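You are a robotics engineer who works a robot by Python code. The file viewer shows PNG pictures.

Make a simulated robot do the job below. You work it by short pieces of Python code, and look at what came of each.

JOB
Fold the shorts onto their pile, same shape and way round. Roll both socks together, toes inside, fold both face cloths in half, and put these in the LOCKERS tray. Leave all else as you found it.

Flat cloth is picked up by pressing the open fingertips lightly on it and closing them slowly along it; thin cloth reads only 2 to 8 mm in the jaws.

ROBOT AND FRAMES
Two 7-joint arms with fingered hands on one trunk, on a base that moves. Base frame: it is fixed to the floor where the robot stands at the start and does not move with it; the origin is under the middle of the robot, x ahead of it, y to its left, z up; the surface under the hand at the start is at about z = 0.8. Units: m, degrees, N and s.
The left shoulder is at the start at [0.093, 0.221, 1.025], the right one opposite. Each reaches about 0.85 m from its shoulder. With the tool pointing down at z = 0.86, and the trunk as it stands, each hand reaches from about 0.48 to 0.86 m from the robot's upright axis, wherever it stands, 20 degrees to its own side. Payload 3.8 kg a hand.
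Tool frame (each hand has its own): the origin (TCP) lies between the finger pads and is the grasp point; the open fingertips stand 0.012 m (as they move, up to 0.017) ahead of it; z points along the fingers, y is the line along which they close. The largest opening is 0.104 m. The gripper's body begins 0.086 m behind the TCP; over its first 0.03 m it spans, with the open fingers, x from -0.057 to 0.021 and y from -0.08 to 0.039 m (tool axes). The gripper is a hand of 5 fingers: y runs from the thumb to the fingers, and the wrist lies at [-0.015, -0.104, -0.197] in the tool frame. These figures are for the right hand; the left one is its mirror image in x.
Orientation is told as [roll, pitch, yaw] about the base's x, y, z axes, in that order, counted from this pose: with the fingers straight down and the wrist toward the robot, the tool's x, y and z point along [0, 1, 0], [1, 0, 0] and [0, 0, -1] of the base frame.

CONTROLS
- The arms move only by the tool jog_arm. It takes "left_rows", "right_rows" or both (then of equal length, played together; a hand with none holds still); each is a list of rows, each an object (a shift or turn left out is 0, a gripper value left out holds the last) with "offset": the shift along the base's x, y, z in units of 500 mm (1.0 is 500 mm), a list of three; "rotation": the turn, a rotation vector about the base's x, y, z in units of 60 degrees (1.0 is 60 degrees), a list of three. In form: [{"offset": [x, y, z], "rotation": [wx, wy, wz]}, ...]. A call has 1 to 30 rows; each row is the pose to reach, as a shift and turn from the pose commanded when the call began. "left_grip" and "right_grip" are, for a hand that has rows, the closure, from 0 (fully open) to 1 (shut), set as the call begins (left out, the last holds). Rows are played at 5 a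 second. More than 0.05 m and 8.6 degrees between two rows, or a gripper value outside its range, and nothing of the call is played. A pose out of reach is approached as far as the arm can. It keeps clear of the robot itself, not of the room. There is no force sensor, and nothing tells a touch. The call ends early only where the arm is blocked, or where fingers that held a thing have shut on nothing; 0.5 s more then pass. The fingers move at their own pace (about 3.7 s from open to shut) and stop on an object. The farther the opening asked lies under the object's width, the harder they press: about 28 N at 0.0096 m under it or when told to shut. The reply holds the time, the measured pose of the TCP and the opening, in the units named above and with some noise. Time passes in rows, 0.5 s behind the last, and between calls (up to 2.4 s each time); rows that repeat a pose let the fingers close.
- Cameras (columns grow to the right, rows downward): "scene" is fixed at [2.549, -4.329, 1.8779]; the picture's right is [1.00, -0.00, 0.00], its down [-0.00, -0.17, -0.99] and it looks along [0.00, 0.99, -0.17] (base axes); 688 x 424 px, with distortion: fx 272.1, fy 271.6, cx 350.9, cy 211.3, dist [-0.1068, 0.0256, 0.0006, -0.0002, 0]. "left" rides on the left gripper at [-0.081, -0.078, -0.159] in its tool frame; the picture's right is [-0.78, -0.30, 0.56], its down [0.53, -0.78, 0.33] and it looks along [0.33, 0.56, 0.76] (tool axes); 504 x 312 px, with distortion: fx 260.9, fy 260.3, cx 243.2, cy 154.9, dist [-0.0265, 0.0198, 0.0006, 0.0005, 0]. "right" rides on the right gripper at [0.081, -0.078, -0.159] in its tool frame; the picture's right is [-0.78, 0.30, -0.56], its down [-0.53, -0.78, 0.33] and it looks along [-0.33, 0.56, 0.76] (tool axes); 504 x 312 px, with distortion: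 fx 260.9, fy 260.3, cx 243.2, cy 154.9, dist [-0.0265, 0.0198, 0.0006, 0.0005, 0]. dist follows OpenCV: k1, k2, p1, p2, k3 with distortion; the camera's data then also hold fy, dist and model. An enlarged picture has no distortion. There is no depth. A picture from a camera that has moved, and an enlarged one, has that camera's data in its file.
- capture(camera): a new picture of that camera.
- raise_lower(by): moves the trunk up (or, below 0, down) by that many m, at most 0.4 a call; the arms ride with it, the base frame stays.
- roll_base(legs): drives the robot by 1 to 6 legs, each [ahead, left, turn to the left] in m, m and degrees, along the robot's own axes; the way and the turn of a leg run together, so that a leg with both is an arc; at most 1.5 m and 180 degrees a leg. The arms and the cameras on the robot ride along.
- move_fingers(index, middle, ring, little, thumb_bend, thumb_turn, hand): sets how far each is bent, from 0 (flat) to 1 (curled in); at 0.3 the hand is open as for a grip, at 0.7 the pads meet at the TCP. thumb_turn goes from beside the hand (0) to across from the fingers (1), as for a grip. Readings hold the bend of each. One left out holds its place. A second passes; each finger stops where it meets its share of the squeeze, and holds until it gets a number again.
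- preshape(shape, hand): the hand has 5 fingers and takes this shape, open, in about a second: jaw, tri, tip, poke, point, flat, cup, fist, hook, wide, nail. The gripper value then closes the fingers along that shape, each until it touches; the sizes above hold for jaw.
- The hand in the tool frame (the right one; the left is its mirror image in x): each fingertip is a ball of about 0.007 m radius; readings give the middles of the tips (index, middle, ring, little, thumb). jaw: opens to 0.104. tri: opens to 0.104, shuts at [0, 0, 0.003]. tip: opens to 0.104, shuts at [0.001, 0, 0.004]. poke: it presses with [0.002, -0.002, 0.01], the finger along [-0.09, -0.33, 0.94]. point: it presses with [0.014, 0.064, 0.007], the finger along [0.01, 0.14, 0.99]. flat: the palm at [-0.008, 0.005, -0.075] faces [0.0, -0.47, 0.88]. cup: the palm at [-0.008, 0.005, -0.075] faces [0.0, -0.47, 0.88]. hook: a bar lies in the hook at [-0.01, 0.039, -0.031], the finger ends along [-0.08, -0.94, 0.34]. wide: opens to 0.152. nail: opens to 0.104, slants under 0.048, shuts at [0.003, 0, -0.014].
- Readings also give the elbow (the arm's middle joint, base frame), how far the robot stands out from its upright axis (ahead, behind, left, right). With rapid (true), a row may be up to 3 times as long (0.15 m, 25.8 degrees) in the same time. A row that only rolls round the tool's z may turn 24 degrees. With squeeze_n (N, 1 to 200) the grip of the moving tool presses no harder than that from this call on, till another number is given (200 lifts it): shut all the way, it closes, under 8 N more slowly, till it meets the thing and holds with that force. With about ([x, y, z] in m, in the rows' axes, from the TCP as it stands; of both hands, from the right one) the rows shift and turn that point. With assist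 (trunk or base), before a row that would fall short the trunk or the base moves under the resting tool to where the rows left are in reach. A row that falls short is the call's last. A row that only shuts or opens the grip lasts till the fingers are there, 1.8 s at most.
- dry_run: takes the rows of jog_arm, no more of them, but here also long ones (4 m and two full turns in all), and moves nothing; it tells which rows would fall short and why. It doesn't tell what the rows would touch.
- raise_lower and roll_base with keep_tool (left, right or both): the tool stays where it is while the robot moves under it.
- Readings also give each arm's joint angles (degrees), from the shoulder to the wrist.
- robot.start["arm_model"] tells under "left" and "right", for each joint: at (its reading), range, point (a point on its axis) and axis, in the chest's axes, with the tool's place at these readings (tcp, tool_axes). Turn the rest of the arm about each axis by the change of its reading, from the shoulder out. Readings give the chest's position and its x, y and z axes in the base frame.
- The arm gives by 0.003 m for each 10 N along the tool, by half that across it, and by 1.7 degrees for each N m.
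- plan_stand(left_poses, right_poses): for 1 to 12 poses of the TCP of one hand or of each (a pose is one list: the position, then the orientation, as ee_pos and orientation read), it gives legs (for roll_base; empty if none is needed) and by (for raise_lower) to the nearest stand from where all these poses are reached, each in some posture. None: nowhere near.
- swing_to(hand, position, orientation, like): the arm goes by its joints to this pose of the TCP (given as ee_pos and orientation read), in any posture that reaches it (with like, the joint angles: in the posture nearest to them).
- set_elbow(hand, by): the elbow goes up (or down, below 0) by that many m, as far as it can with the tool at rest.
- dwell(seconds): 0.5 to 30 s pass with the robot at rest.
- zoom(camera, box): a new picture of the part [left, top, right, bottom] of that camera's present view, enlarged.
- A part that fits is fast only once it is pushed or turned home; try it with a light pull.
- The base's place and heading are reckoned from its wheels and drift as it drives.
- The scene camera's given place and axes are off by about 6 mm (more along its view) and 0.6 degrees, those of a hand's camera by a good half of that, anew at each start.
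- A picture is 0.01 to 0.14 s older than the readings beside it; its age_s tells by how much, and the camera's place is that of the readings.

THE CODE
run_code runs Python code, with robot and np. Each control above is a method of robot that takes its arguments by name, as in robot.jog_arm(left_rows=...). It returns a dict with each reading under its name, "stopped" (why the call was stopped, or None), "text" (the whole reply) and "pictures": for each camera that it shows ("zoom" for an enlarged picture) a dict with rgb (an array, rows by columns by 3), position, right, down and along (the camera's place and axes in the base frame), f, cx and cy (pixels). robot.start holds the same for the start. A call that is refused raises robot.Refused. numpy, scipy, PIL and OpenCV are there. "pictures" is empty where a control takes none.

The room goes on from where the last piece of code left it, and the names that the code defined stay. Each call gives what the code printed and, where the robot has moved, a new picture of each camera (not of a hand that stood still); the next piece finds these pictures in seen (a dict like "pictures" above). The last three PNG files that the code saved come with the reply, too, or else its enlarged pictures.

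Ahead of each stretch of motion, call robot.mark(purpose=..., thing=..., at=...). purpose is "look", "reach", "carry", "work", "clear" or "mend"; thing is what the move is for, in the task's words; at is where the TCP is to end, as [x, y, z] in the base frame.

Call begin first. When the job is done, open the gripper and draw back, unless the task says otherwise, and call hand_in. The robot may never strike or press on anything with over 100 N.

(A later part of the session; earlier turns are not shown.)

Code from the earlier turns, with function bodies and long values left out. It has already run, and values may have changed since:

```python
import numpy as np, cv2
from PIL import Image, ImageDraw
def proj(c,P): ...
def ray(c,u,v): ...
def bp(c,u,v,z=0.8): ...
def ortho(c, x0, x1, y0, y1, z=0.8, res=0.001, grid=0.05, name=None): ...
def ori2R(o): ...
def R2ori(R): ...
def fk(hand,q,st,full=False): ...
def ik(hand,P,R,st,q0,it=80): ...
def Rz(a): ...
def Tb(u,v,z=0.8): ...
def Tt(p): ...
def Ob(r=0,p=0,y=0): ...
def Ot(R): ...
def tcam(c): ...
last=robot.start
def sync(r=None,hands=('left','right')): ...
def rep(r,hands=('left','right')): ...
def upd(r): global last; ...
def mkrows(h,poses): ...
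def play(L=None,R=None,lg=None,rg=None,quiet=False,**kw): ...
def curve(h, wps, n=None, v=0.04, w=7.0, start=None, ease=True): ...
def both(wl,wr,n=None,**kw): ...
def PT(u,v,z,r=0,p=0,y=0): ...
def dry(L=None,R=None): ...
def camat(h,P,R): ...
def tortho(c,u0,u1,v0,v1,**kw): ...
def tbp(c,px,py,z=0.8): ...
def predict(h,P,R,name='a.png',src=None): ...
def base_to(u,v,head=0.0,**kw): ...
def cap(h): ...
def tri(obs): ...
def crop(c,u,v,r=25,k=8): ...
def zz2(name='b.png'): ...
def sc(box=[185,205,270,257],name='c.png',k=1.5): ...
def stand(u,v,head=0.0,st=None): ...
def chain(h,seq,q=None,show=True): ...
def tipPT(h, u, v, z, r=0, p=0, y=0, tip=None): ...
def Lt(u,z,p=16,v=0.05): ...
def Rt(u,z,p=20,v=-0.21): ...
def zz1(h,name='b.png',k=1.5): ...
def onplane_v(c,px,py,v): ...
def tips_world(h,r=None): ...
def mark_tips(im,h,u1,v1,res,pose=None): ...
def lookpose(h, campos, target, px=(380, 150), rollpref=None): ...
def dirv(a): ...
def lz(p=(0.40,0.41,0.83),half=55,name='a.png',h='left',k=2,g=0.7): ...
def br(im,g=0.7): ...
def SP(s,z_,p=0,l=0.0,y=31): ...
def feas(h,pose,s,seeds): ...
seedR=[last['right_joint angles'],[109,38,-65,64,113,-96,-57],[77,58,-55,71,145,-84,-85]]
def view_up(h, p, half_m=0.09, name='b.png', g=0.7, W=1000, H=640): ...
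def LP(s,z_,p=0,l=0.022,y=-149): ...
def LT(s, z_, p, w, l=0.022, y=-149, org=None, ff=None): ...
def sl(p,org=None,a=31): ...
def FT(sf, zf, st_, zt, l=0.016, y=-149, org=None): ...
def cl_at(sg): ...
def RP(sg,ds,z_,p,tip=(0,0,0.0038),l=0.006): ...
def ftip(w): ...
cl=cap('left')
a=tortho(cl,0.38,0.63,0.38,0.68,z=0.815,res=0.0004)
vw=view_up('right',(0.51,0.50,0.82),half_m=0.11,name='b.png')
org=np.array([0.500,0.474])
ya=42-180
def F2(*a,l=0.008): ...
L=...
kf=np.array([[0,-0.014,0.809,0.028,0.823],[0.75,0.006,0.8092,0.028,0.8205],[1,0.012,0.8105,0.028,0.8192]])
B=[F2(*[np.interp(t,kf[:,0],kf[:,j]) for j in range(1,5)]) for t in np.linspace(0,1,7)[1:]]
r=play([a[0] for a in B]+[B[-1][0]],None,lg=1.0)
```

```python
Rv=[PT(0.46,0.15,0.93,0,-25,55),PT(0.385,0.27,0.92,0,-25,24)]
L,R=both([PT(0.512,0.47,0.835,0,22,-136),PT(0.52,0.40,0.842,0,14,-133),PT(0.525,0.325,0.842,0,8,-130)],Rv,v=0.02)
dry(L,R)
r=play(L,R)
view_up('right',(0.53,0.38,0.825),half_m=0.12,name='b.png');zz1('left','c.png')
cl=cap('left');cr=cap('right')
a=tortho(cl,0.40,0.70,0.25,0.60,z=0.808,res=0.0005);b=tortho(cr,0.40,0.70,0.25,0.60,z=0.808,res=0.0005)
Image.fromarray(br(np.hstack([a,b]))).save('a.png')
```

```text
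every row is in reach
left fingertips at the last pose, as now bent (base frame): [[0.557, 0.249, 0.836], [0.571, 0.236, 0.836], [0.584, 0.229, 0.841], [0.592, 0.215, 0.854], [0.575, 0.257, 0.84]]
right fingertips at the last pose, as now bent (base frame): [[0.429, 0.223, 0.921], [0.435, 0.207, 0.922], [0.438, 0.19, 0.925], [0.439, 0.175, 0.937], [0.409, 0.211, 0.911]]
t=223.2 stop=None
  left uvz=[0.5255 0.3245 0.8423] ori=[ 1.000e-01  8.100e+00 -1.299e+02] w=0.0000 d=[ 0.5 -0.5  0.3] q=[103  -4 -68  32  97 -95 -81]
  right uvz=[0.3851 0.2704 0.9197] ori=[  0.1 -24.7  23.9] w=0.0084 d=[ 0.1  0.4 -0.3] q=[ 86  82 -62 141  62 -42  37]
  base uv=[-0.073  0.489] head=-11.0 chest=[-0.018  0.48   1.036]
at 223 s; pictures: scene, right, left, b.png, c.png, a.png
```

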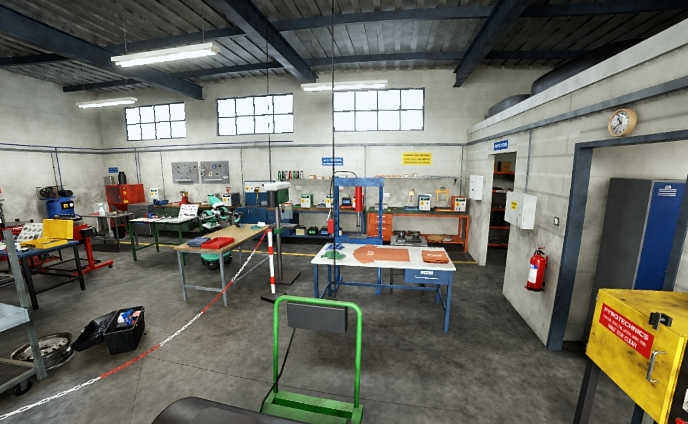

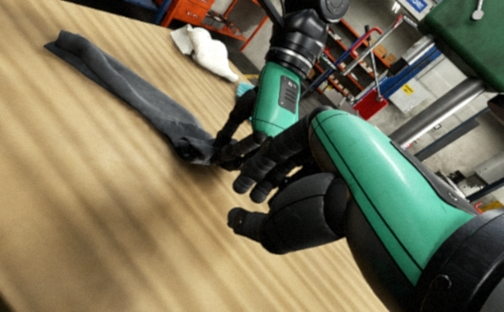

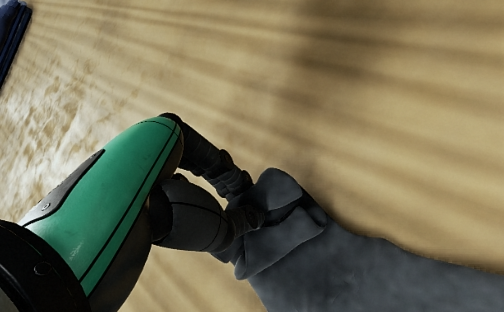

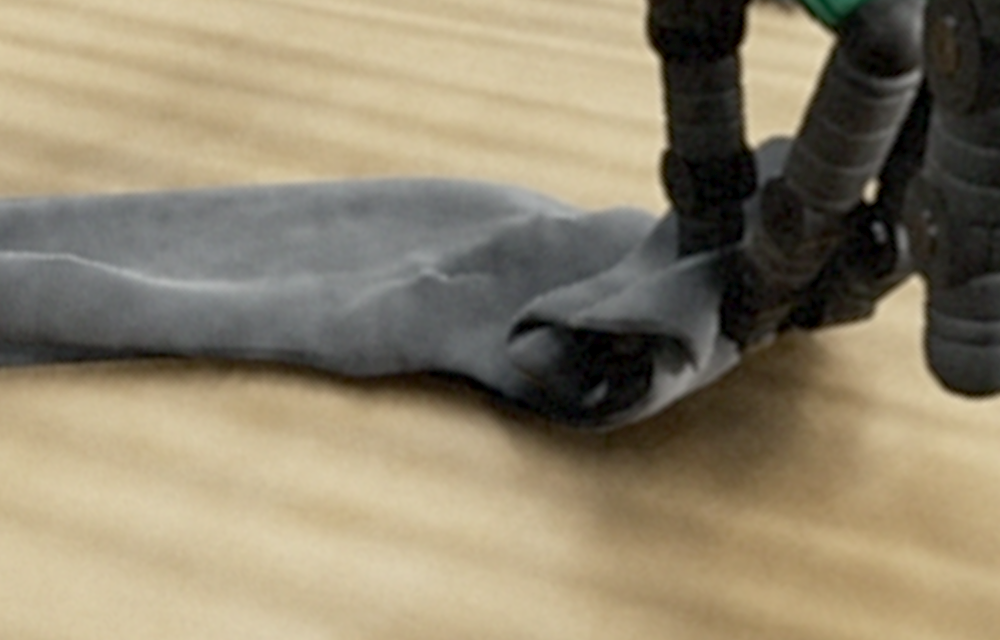

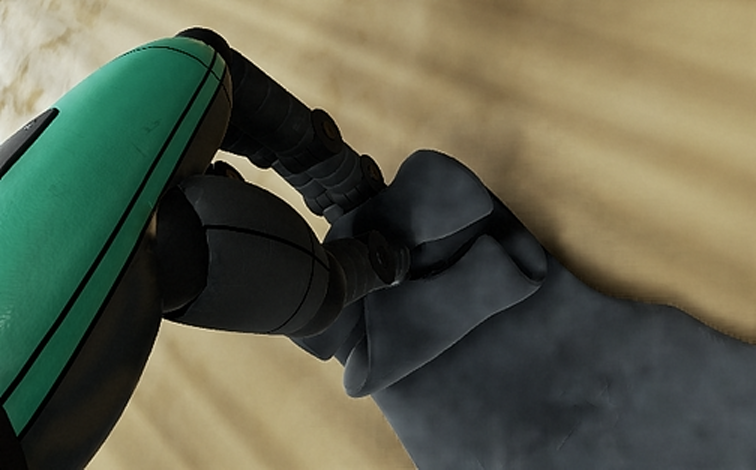

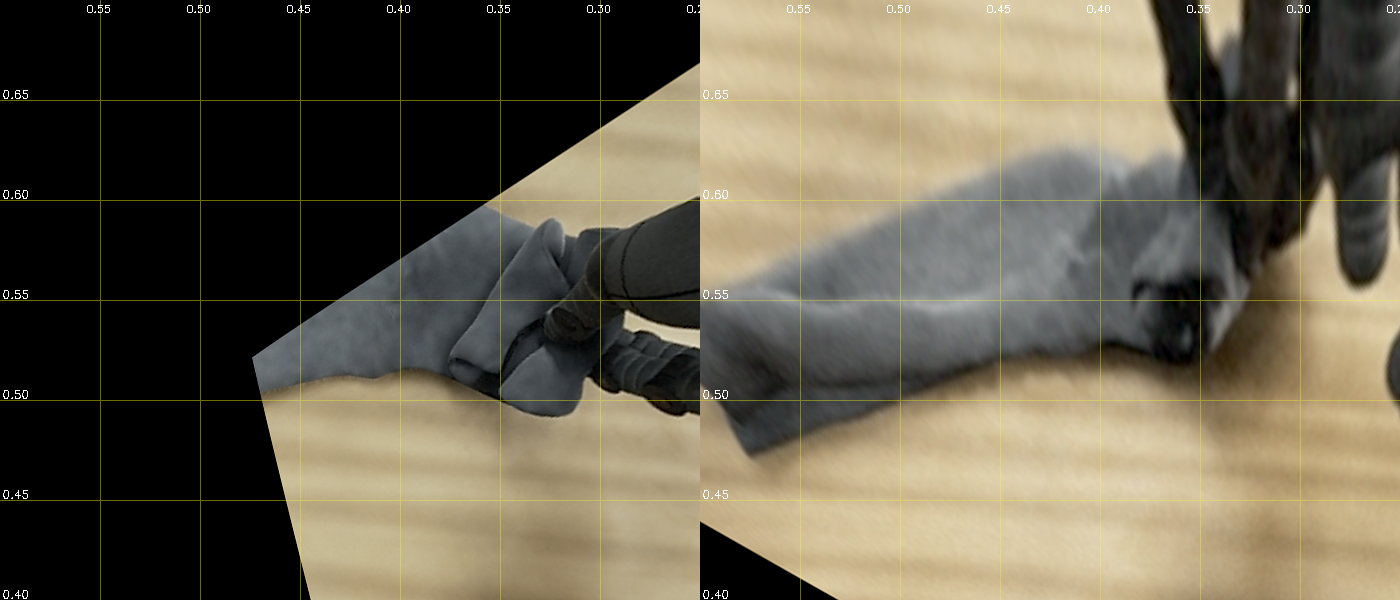

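```python
L=curve('left',[PT(0.528,0.333,0.855,0,0,-126),PT(0.540,0.360,0.862,0,-16,-116),PT(0.553,0.390,0.850,0,-32,-104),PT(0.557,0.402,0.834,0,-38,-99)],v=0.01,w=5)
dd=robot.dry_run(left_rows=mkrows('left',L))['text'];print(dd)
if dd.startswith('every'):
    r=play(L,None)
    view_up('right',(0.55,0.39,0.825),half_m=0.10,name='b.png');zz1('left','c.png')
```

```text
every row is in reach
left fingertips at the last pose, as now bent (base frame): [[0.6, 0.313, 0.835], [0.612, 0.309, 0.833], [0.634, 0.313, 0.833], [0.651, 0.314, 0.844], [0.608, 0.326, 0.825]]
t=226.7 stop=None
  left uvz=[0.5569 0.4023 0.834 ] ori=[ -0.  -38.  -99.1] w=0.0000 d=[-0.1  0.3  0. ] q=[ 74  27 -45  64 122 -70 -75]
  base uv=[-0.073  0.489] head=-11.0 chest=[-0.017  0.48   1.036]
at 227 s; pictures: scene, left, b.png, c.png
```

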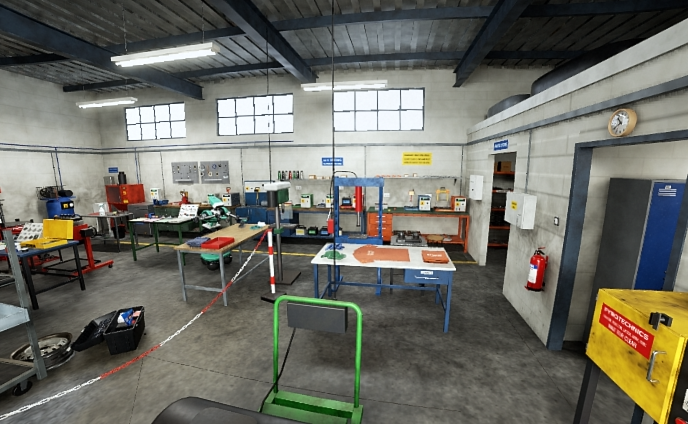

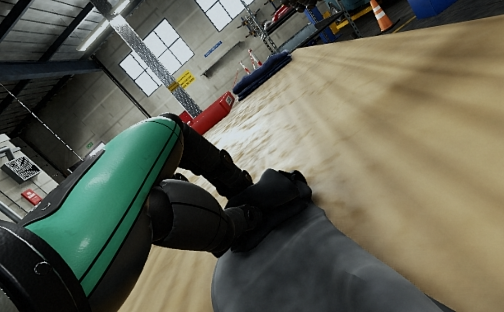

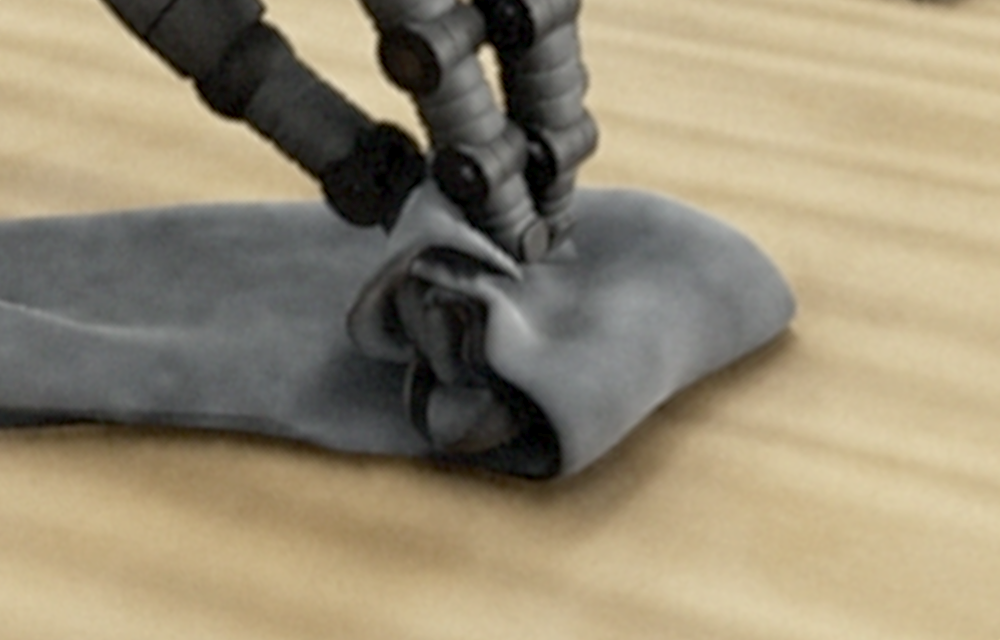

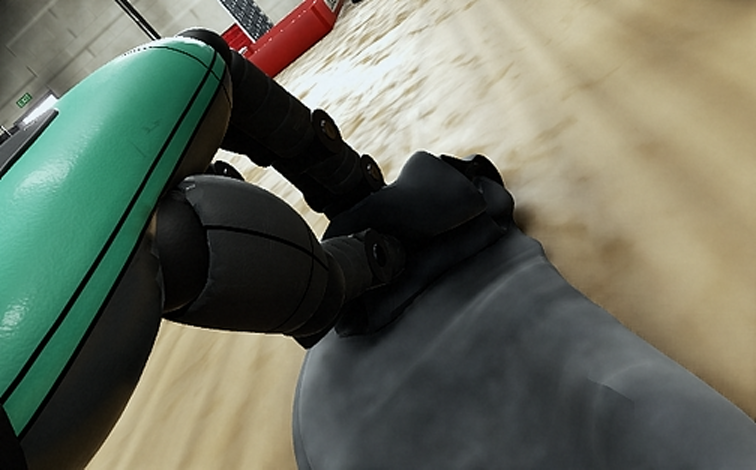

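```python
def TP(org,a,s,z_,p,w,l=0.0):
    xy=np.array(org)+dirv(a)*s+dirv(a+90)*l;return tipPT('left',xy[0],xy[1],z_,0,p,a-180,list(ftip(w)))
org=np.array([0.557,0.402])
L=[TP(org,81+1.0*i,-0.008+0.0028*i,max(0.8275,0.8345-0.002*i),min(10,-38+6*i),min(0.05,0.0056*i)) for i in range(1,10)]
r=play(L,None,lg=1-0.05/0.104)
view_up('right',(0.55,0.40,0.825),half_m=0.10,name='b.png');zz1('left','c.png')
```

```text
t=231.9 stop=None
  left uvz=[0.5571 0.4501 0.8375] ori=[ -0.2  10.2 -90. ] w=0.0502 d=[ 0.1 -0.1 -0. ] q=[ 96  28 -68  71  92 -82 -38]
  base uv=[-0.073  0.489] head=-11.0 chest=[-0.017  0.481  1.035]
at 232 s; pictures: scene, left, b.png, c.png
```

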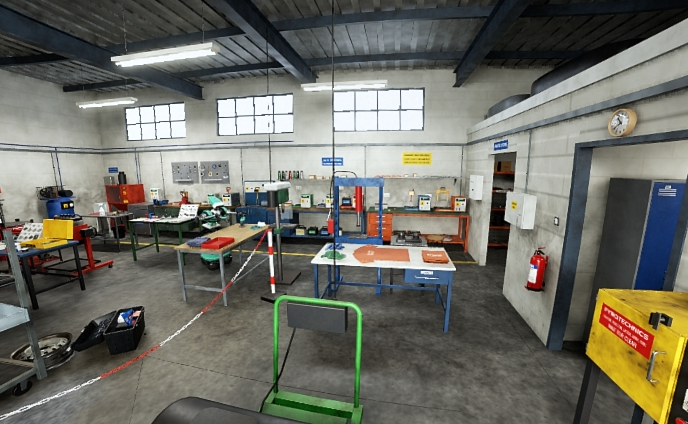

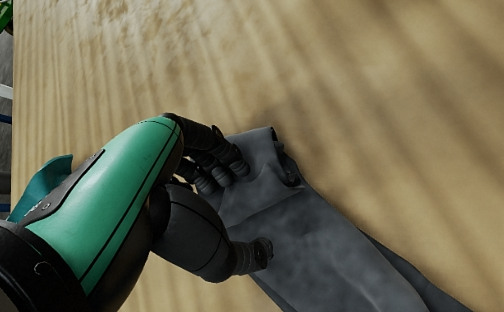

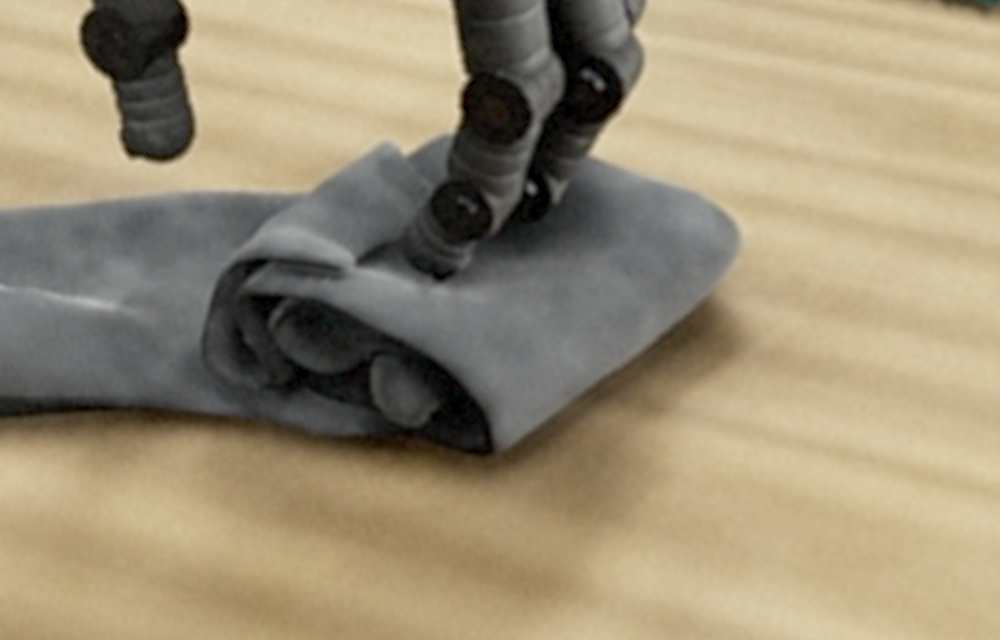

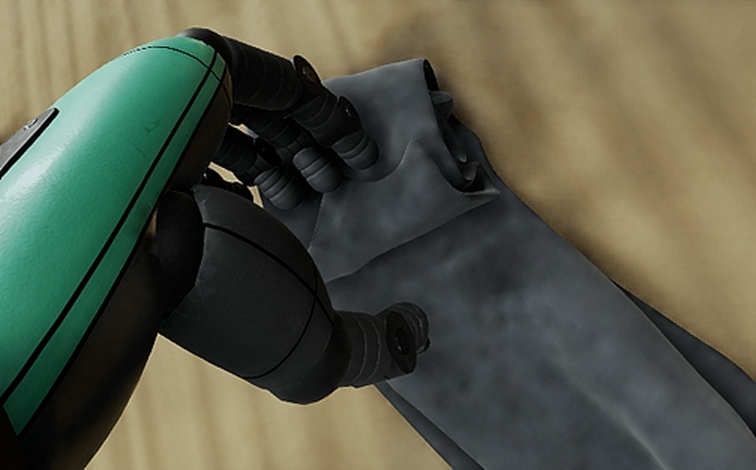

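```python
L=curve('left',[TP(org,90,0.014,0.845,10,0.05),TP(org,92,-0.035,0.868,8,0.05)],v=0.015)
r=play(L,None)
cl=cap('left');cr=cap('right')
a=tortho(cl,0.42,0.70,0.28,0.60,z=0.815,res=0.0005);b=tortho(cr,0.42,0.70,0.28,0.60,z=0.806,res=0.0005)
Image.fromarray(br(np.hstack([a,b]))).save('a.png')
vw=view_up('right',(0.55,0.42,0.825),half_m=0.10,name='b.png')
```

```text
t=236.4 stop=None
  left uvz=[0.5571 0.3977 0.8768] ori=[ -0.3   8.1 -88.2] w=0.0502 d=[-0.1 -0.7 -0.2] q=[101  20 -67  65  92 -82 -34]
  base uv=[-0.073  0.489] head=-11.0 chest=[-0.017  0.48   1.036]
at 236 s; pictures: scene, left, a.png, b.png
```

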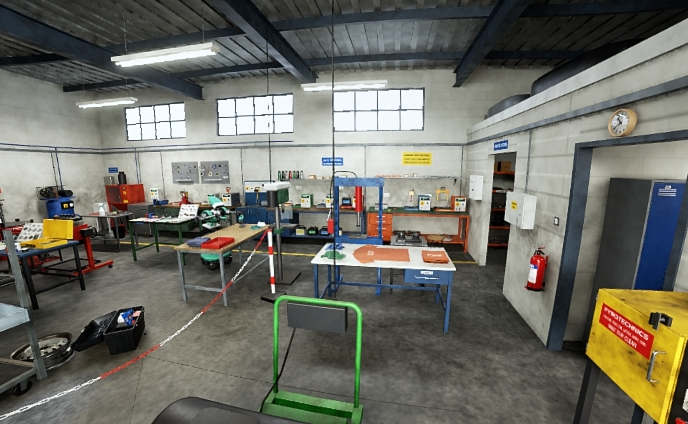

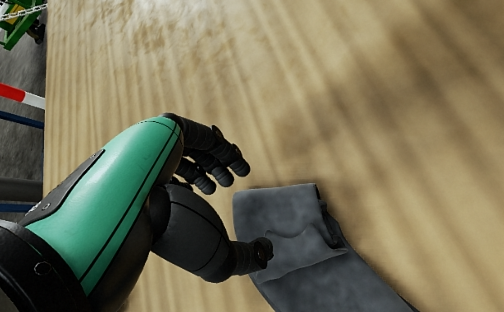

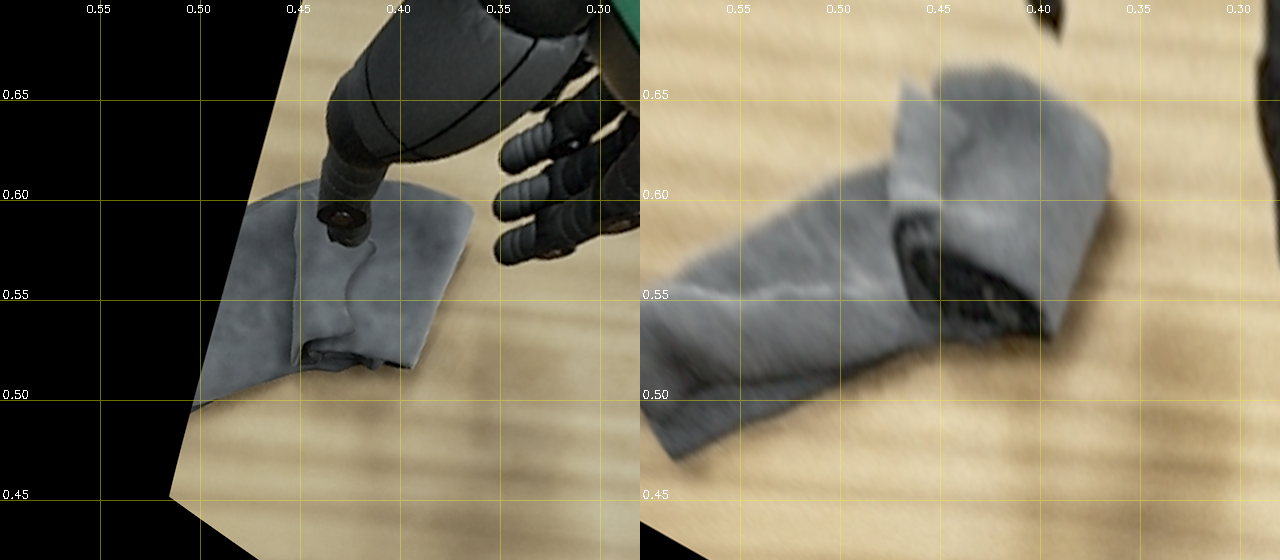

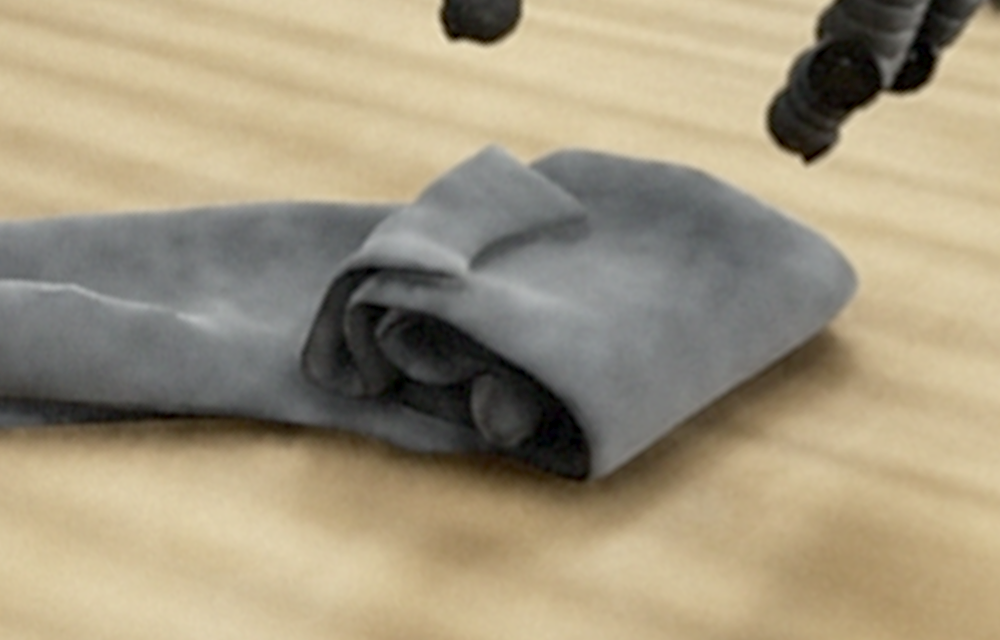

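```python
org=np.array([0.555,0.379]);ya=76-180
def scoop(sf0,st_,zt0,zt1,w0,l=0.007,approach=True):
    if approach:
        L=curve('left',[FT(sf0-0.004,0.828,st_,zt0+0.018,l=l,y=ya,org=org)[0],FT(sf0,0.812,st_,zt0+0.003,l=l,y=ya,org=org)[0],FT(sf0,0.809,st_,zt0,l=l,y=ya,org=org)[0]],v=0.012,w=5)
        r=play(L,None,lg=1-w0/0.104)
        view_up('right',(*(org+dirv(ya+180)*0.035),0.825),half_m=0.10,name='a.png')
    kf=np.array([[0,sf0,0.809,st_,zt0],[0.8,st_-0.024,0.8093,st_,zt1+0.001],[1,st_-0.017,0.8105,st_,zt1]])
    n=int(np.ceil((w0-0.003)/0.0056))
    B=[FT(*[np.interp(t,kf[:,0],kf[:,j]) for j in range(1,5)],l=l,y=ya,org=org) for t in np.linspace(0,1,n+1)[1:]]
    print([(round(float(w),3),round(p)) for _,w,p in B])
    r=play([a[0] for a in B]+[B[-1][0]],None,lg=1.0)
    print(r['left_fingertips'])
    view_up('right',(*(org+dirv(ya+180)*0.035),0.825),half_m=0.10,name='b.png');zz1('left','c.png')
scoop(-0.015,0.044,0.826,0.820,0.047)
```

```text
t=238.0 stop=None
  left uvz=[0.5518 0.3933 0.8208] ori=[  -0.    17.3 -104.2] w=0.0464 d=[ 0.4 -0.4 -0.3] q=[100  12 -72  56  90 -87 -51]
  base uv=[-0.073  0.489] head=-11.0 chest=[-0.017  0.48   1.036]
[(0.041, 18), (0.036, 19), (0.03, 20), (0.025, 21), (0.02, 23), (0.014, 26), (0.009, 28), (0.005, 30)]
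t=240.8 stop=None
  left uvz=[0.5571 0.4136 0.8183] ori=[   0.    30.1 -104.1] w=0.0000 d=[ 0.7  0.3 -0.2] q=[104   9 -79  52  86 -92 -50]
  base uv=[-0.073  0.489] head=-11.0 chest=[-0.017  0.48   1.035]
[[-0.0061, 0.0033, 0.0039], [0.0106, 0.004, 0.0041], [0.0279, 0.0001, 0.001], [0.0427, 0.0023, -0.0119], [-0.0001, -0.0162, 0.004]]
at 241 s; pictures: scene, left, a.png, b.png, c.png
```

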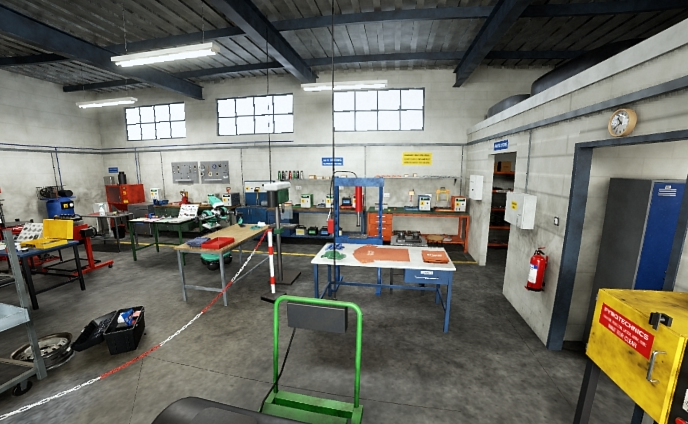

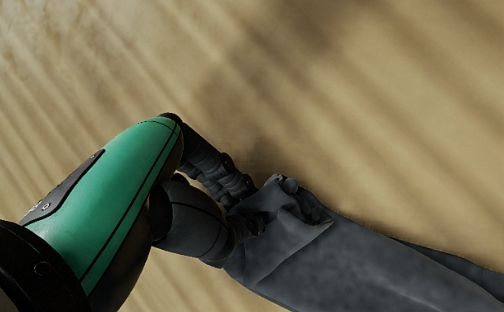

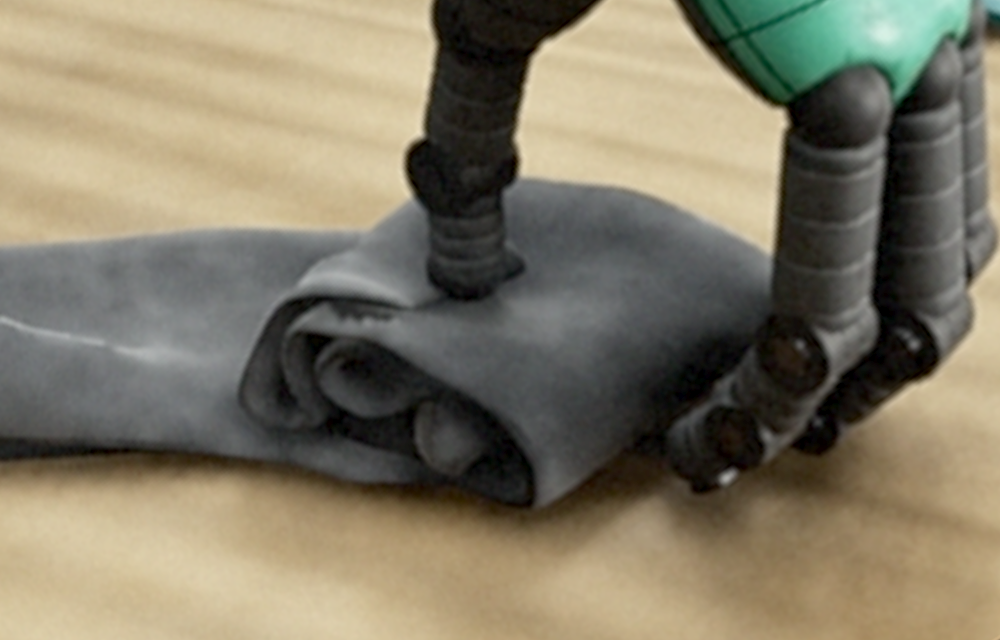

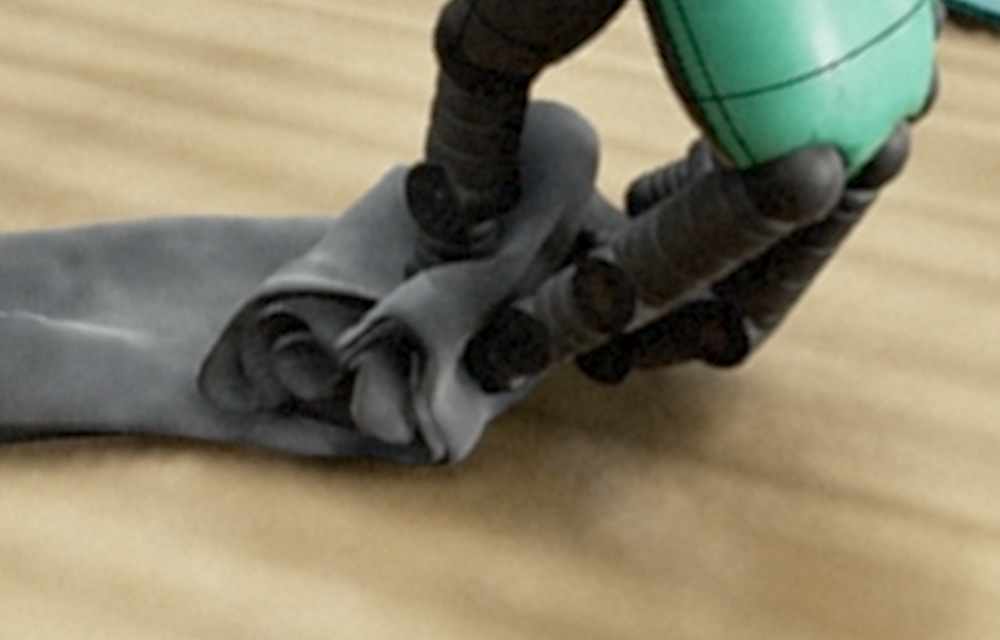

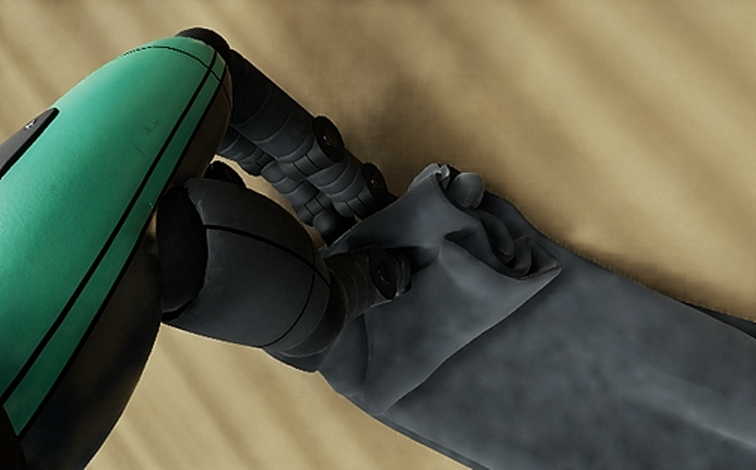

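```python
L=curve('left',[PT(0.557,0.421,0.842,0,14,-101),PT(0.555,0.445,0.858,0,-8,-92),PT(0.551,0.471,0.854,0,-27,-82),PT(0.547,0.487,0.839,0,-40,-76)],v=0.01,w=5)
dd=robot.dry_run(left_rows=mkrows('left',L))['text'];print(dd)
if dd.startswith('every'):
    r=play(L,None)
    view_up('right',(0.54,0.48,0.825),half_m=0.10,name='b.png');zz1('left','c.png')
```

```text
every row is in reach
left fingertips at the last pose, as now bent (base frame): [[0.604, 0.4, 0.839], [0.621, 0.402, 0.839], [0.638, 0.408, 0.838], [0.652, 0.417, 0.85], [0.608, 0.414, 0.827]]
t=245.6 stop=None
  left uvz=[0.5475 0.4878 0.8392] ori=[ -0.3 -40.  -75.8] w=0.0000 d=[0.5 0.8 0.2] q=[ 56  52 -40  96 122 -42 -61]
  base uv=[-0.073  0.489] head=-11.0 chest=[-0.017  0.48   1.035]
at 246 s; pictures: scene, left, b.png, c.png
```

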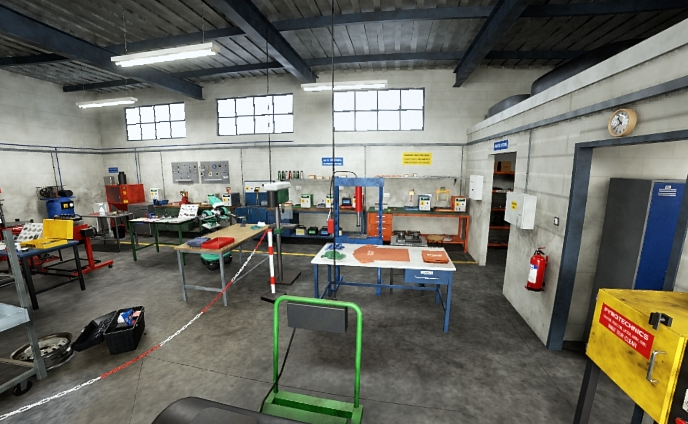

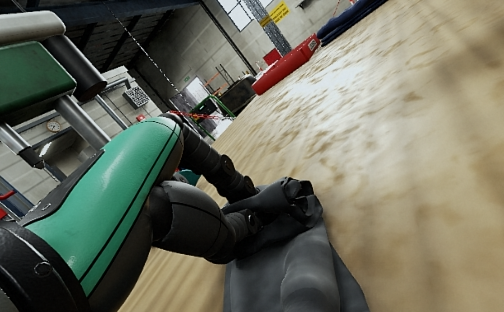

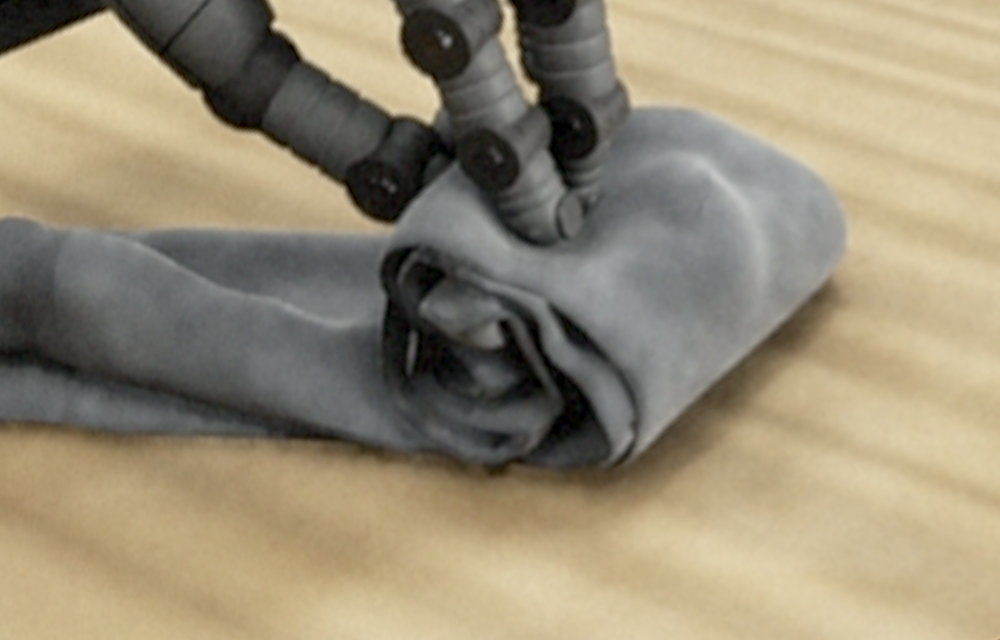

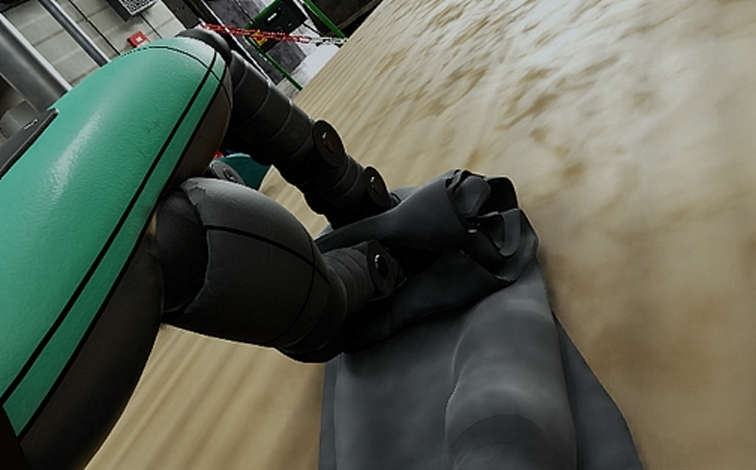

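```python
org=np.array([0.547,0.487])
L=[TP(org,104+0.6*i,-0.009+0.0036*i,max(0.834,0.841-0.0015*i),min(10,-40+6*i),min(0.05,0.0056*i)) for i in range(1,10)]
r=play(L,None,lg=1-0.05/0.104)
view_up('right',(0.54,0.49,0.825),half_m=0.10,name='c.png')
L=curve('left',[TP(org,109,0.02,0.853,10,0.05),TP(org,108,-0.035,0.872,10,0.05)],v=0.015)
r=play(L,None)
cl=cap('left');cr=cap('right')
a=tortho(cl,0.42,0.70,0.38,0.70,z=0.82,res=0.0005);b=tortho(cr,0.42,0.70,0.38,0.70,z=0.806,res=0.0005)
Image.fromarray(br(np.hstack([a,b]))).save('a.png')
vw=view_up('right',(0.53,0.52,0.825),half_m=0.10,name='b.png')
```

```text
t=247.8 stop=None
  left uvz=[0.5291 0.5382 0.8437] ori=[  0.   10.  -70.7] w=0.0509 d=[ 0.1 -0.2 -0.3] q=[ 90  48 -63  94  88 -79 -17]
  base uv=[-0.073  0.489] head=-11.0 chest=[-0.017  0.48   1.035]
t=250.1 stop=None
  left uvz=[0.5489 0.4834 0.8818] ori=[ -0.1  10.  -71.8] w=0.0505 d=[ 0.6  0.2 -0.2] q=[ 96  36 -63  83  86 -84 -16]
  base uv=[-0.073  0.489] head=-11.0 chest=[-0.017  0.48   1.035]
at 250 s; pictures: scene, left, c.png, a.png, b.png
```

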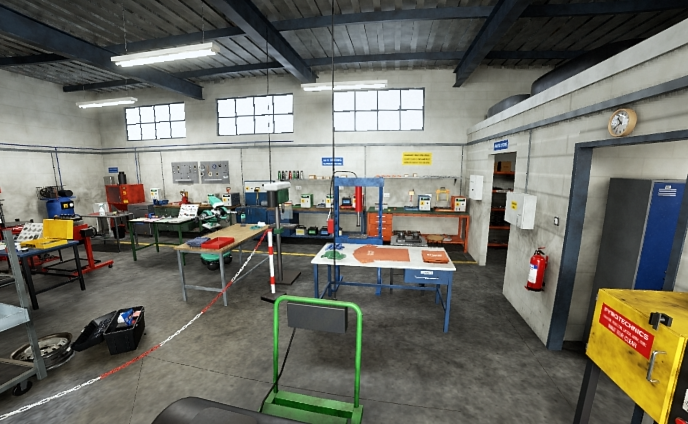

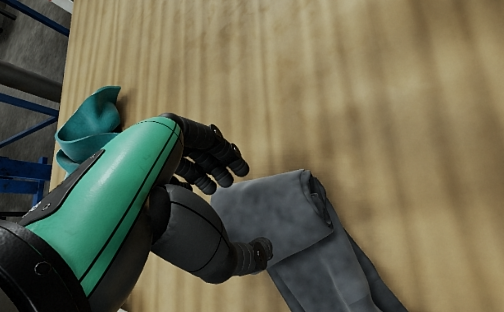

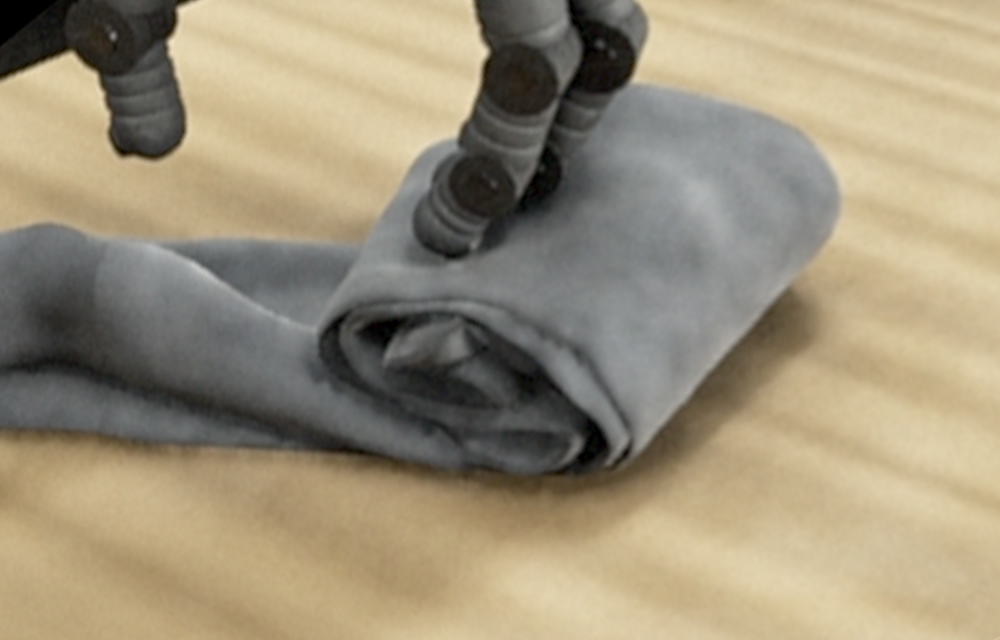

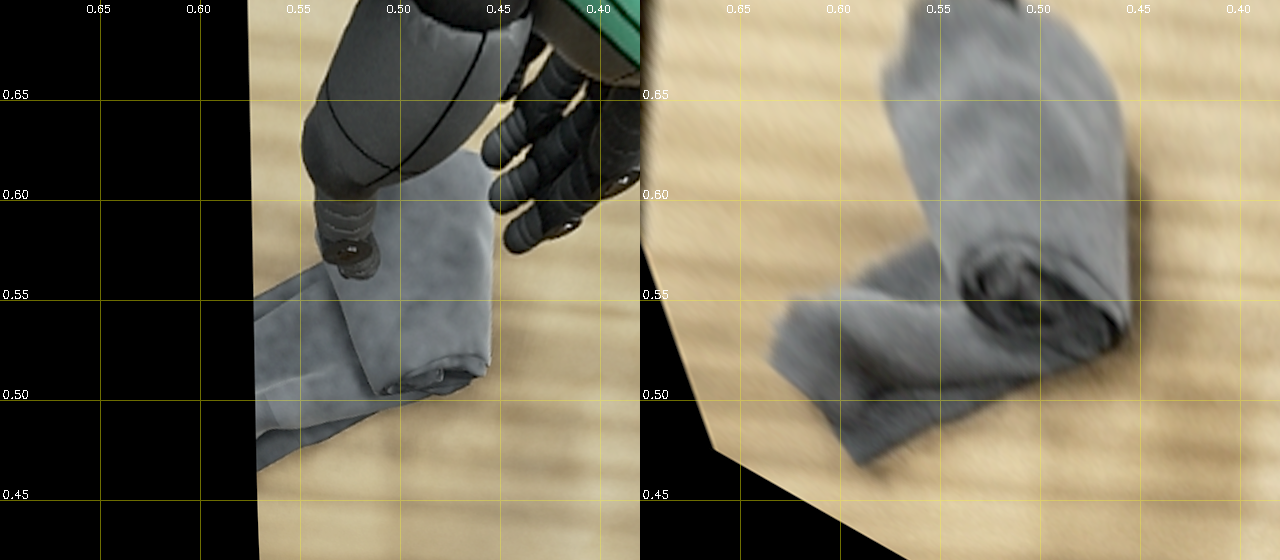

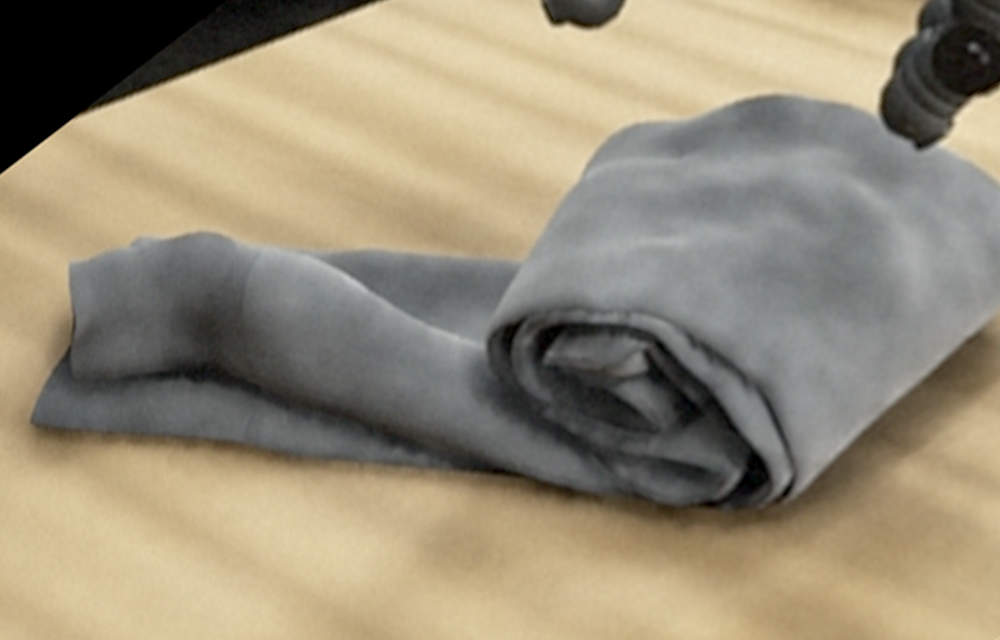

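```python
org=np.array([0.560,0.454]);ya=97-180
scoop(-0.014,0.044,0.832,0.8225,0.048,l=0.008)
```

```text
t=251.8 stop=None
  left uvz=[0.5512 0.4667 0.8237] ori=[ -0.   22.6 -82.9] w=0.0486 d=[ 0.8  0.2 -0.3] q=[ 98  25 -71  71  84 -88 -28]
  base uv=[-0.073  0.489] head=-11.0 chest=[-0.017  0.48   1.036]
[(0.043, 23), (0.038, 24), (0.033, 25), (0.029, 26), (0.024, 27), (0.019, 29), (0.014, 31), (0.01, 33), (0.006, 36)]
t=254.2 stop=None
  left uvz=[0.5484 0.4855 0.82  ] ori=[ -0.2  36.1 -83.1] w=0.0000 d=[ 0.4 -0.5  0.4] q=[101  20 -76  64  80 -97 -28]
  base uv=[-0.073  0.489] head=-11.0 chest=[-0.017  0.48   1.036]
[[-0.0062, 0.0052, 0.0051], [0.0121, 0.0035, 0.0053], [0.0275, -0.0004, 0.0016], [0.0432, 0.0014, -0.0126], [0.0003, -0.0207, 0.0042]]
at 255 s; pictures: scene, left, a.png, b.png, c.png
```

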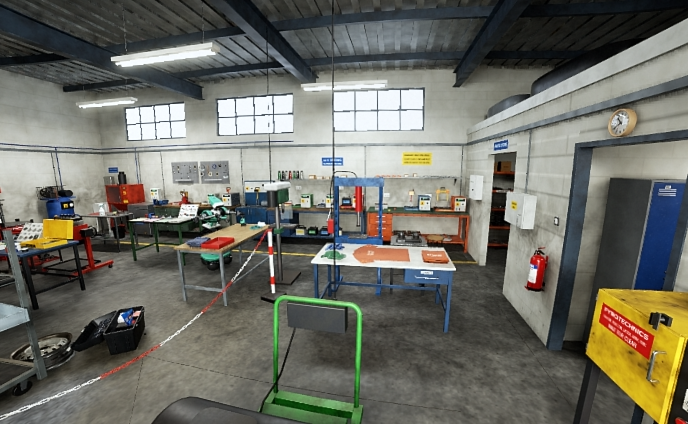

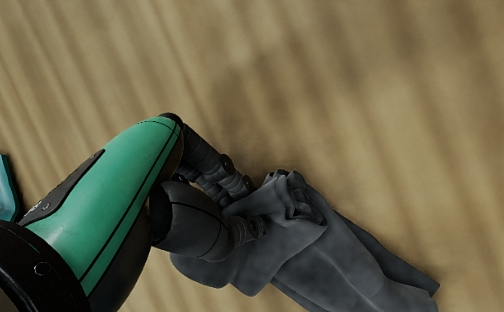

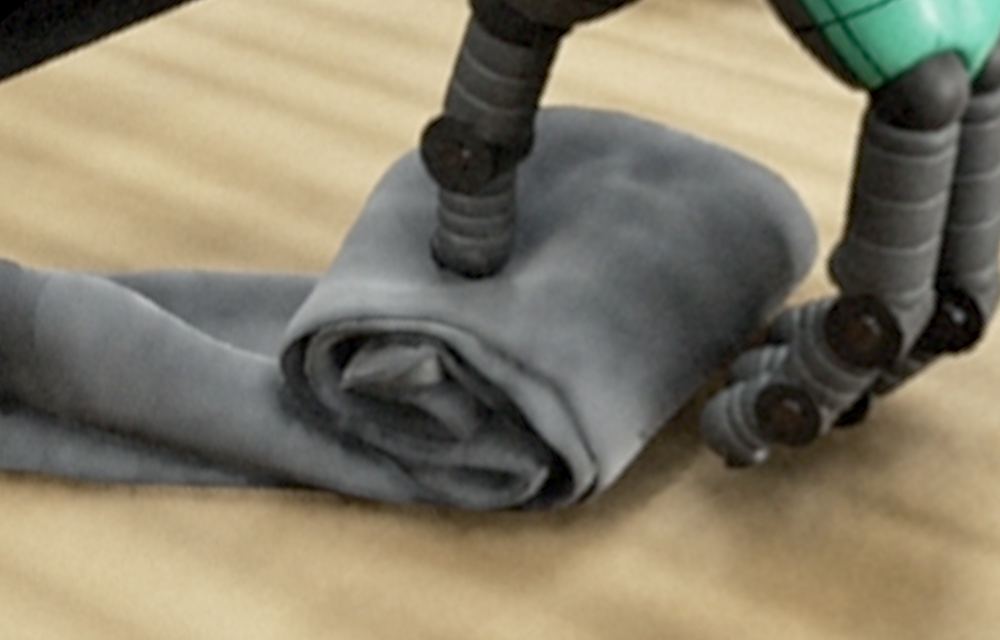

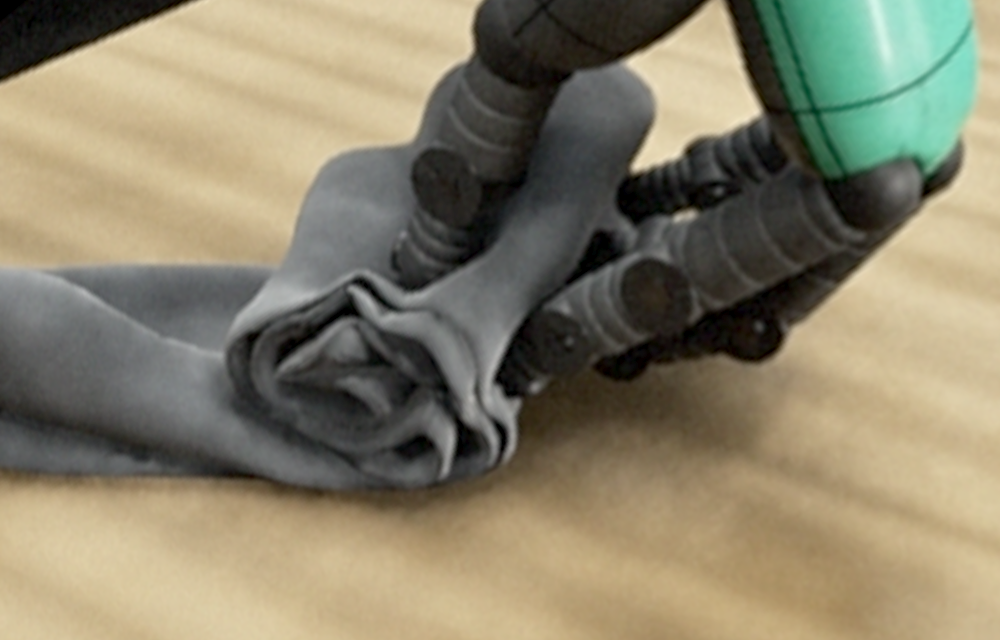

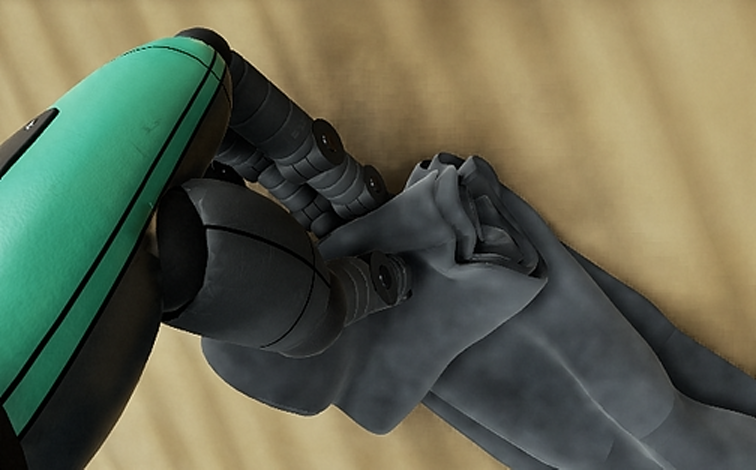

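```python
L=curve('left',[PT(0.546,0.495,0.841,0,16,-80),PT(0.538,0.518,0.853,0,-6,-74),PT(0.529,0.542,0.851,0,-26,-69),PT(0.522,0.559,0.840,0,-41,-66)],v=0.01,w=5)
dd=robot.dry_run(left_rows=mkrows('left',L))['text'];print(dd)
if dd.startswith('every'):
    r=play(L,None)
    view_up('right',(0.52,0.56,0.825),half_m=0.10,name='b.png');zz1('left','c.png')
```

```text
every row is in reach
left fingertips at the last pose, as now bent (base frame): [[0.59, 0.472, 0.84], [0.605, 0.477, 0.839], [0.623, 0.487, 0.841], [0.635, 0.499, 0.85], [0.591, 0.49, 0.827]]
t=261.7 stop=None
  left uvz=[0.5219 0.5589 0.8406] ori=[ -0.1 -40.9 -66. ] w=0.0000 d=[-0.1 -0.1  0.6] q=[ 41  71 -33 110 137 -28 -68]
  base uv=[-0.073  0.489] head=-11.0 chest=[-0.017  0.48   1.035]
at 262 s; pictures: scene, left, b.png, c.png
```

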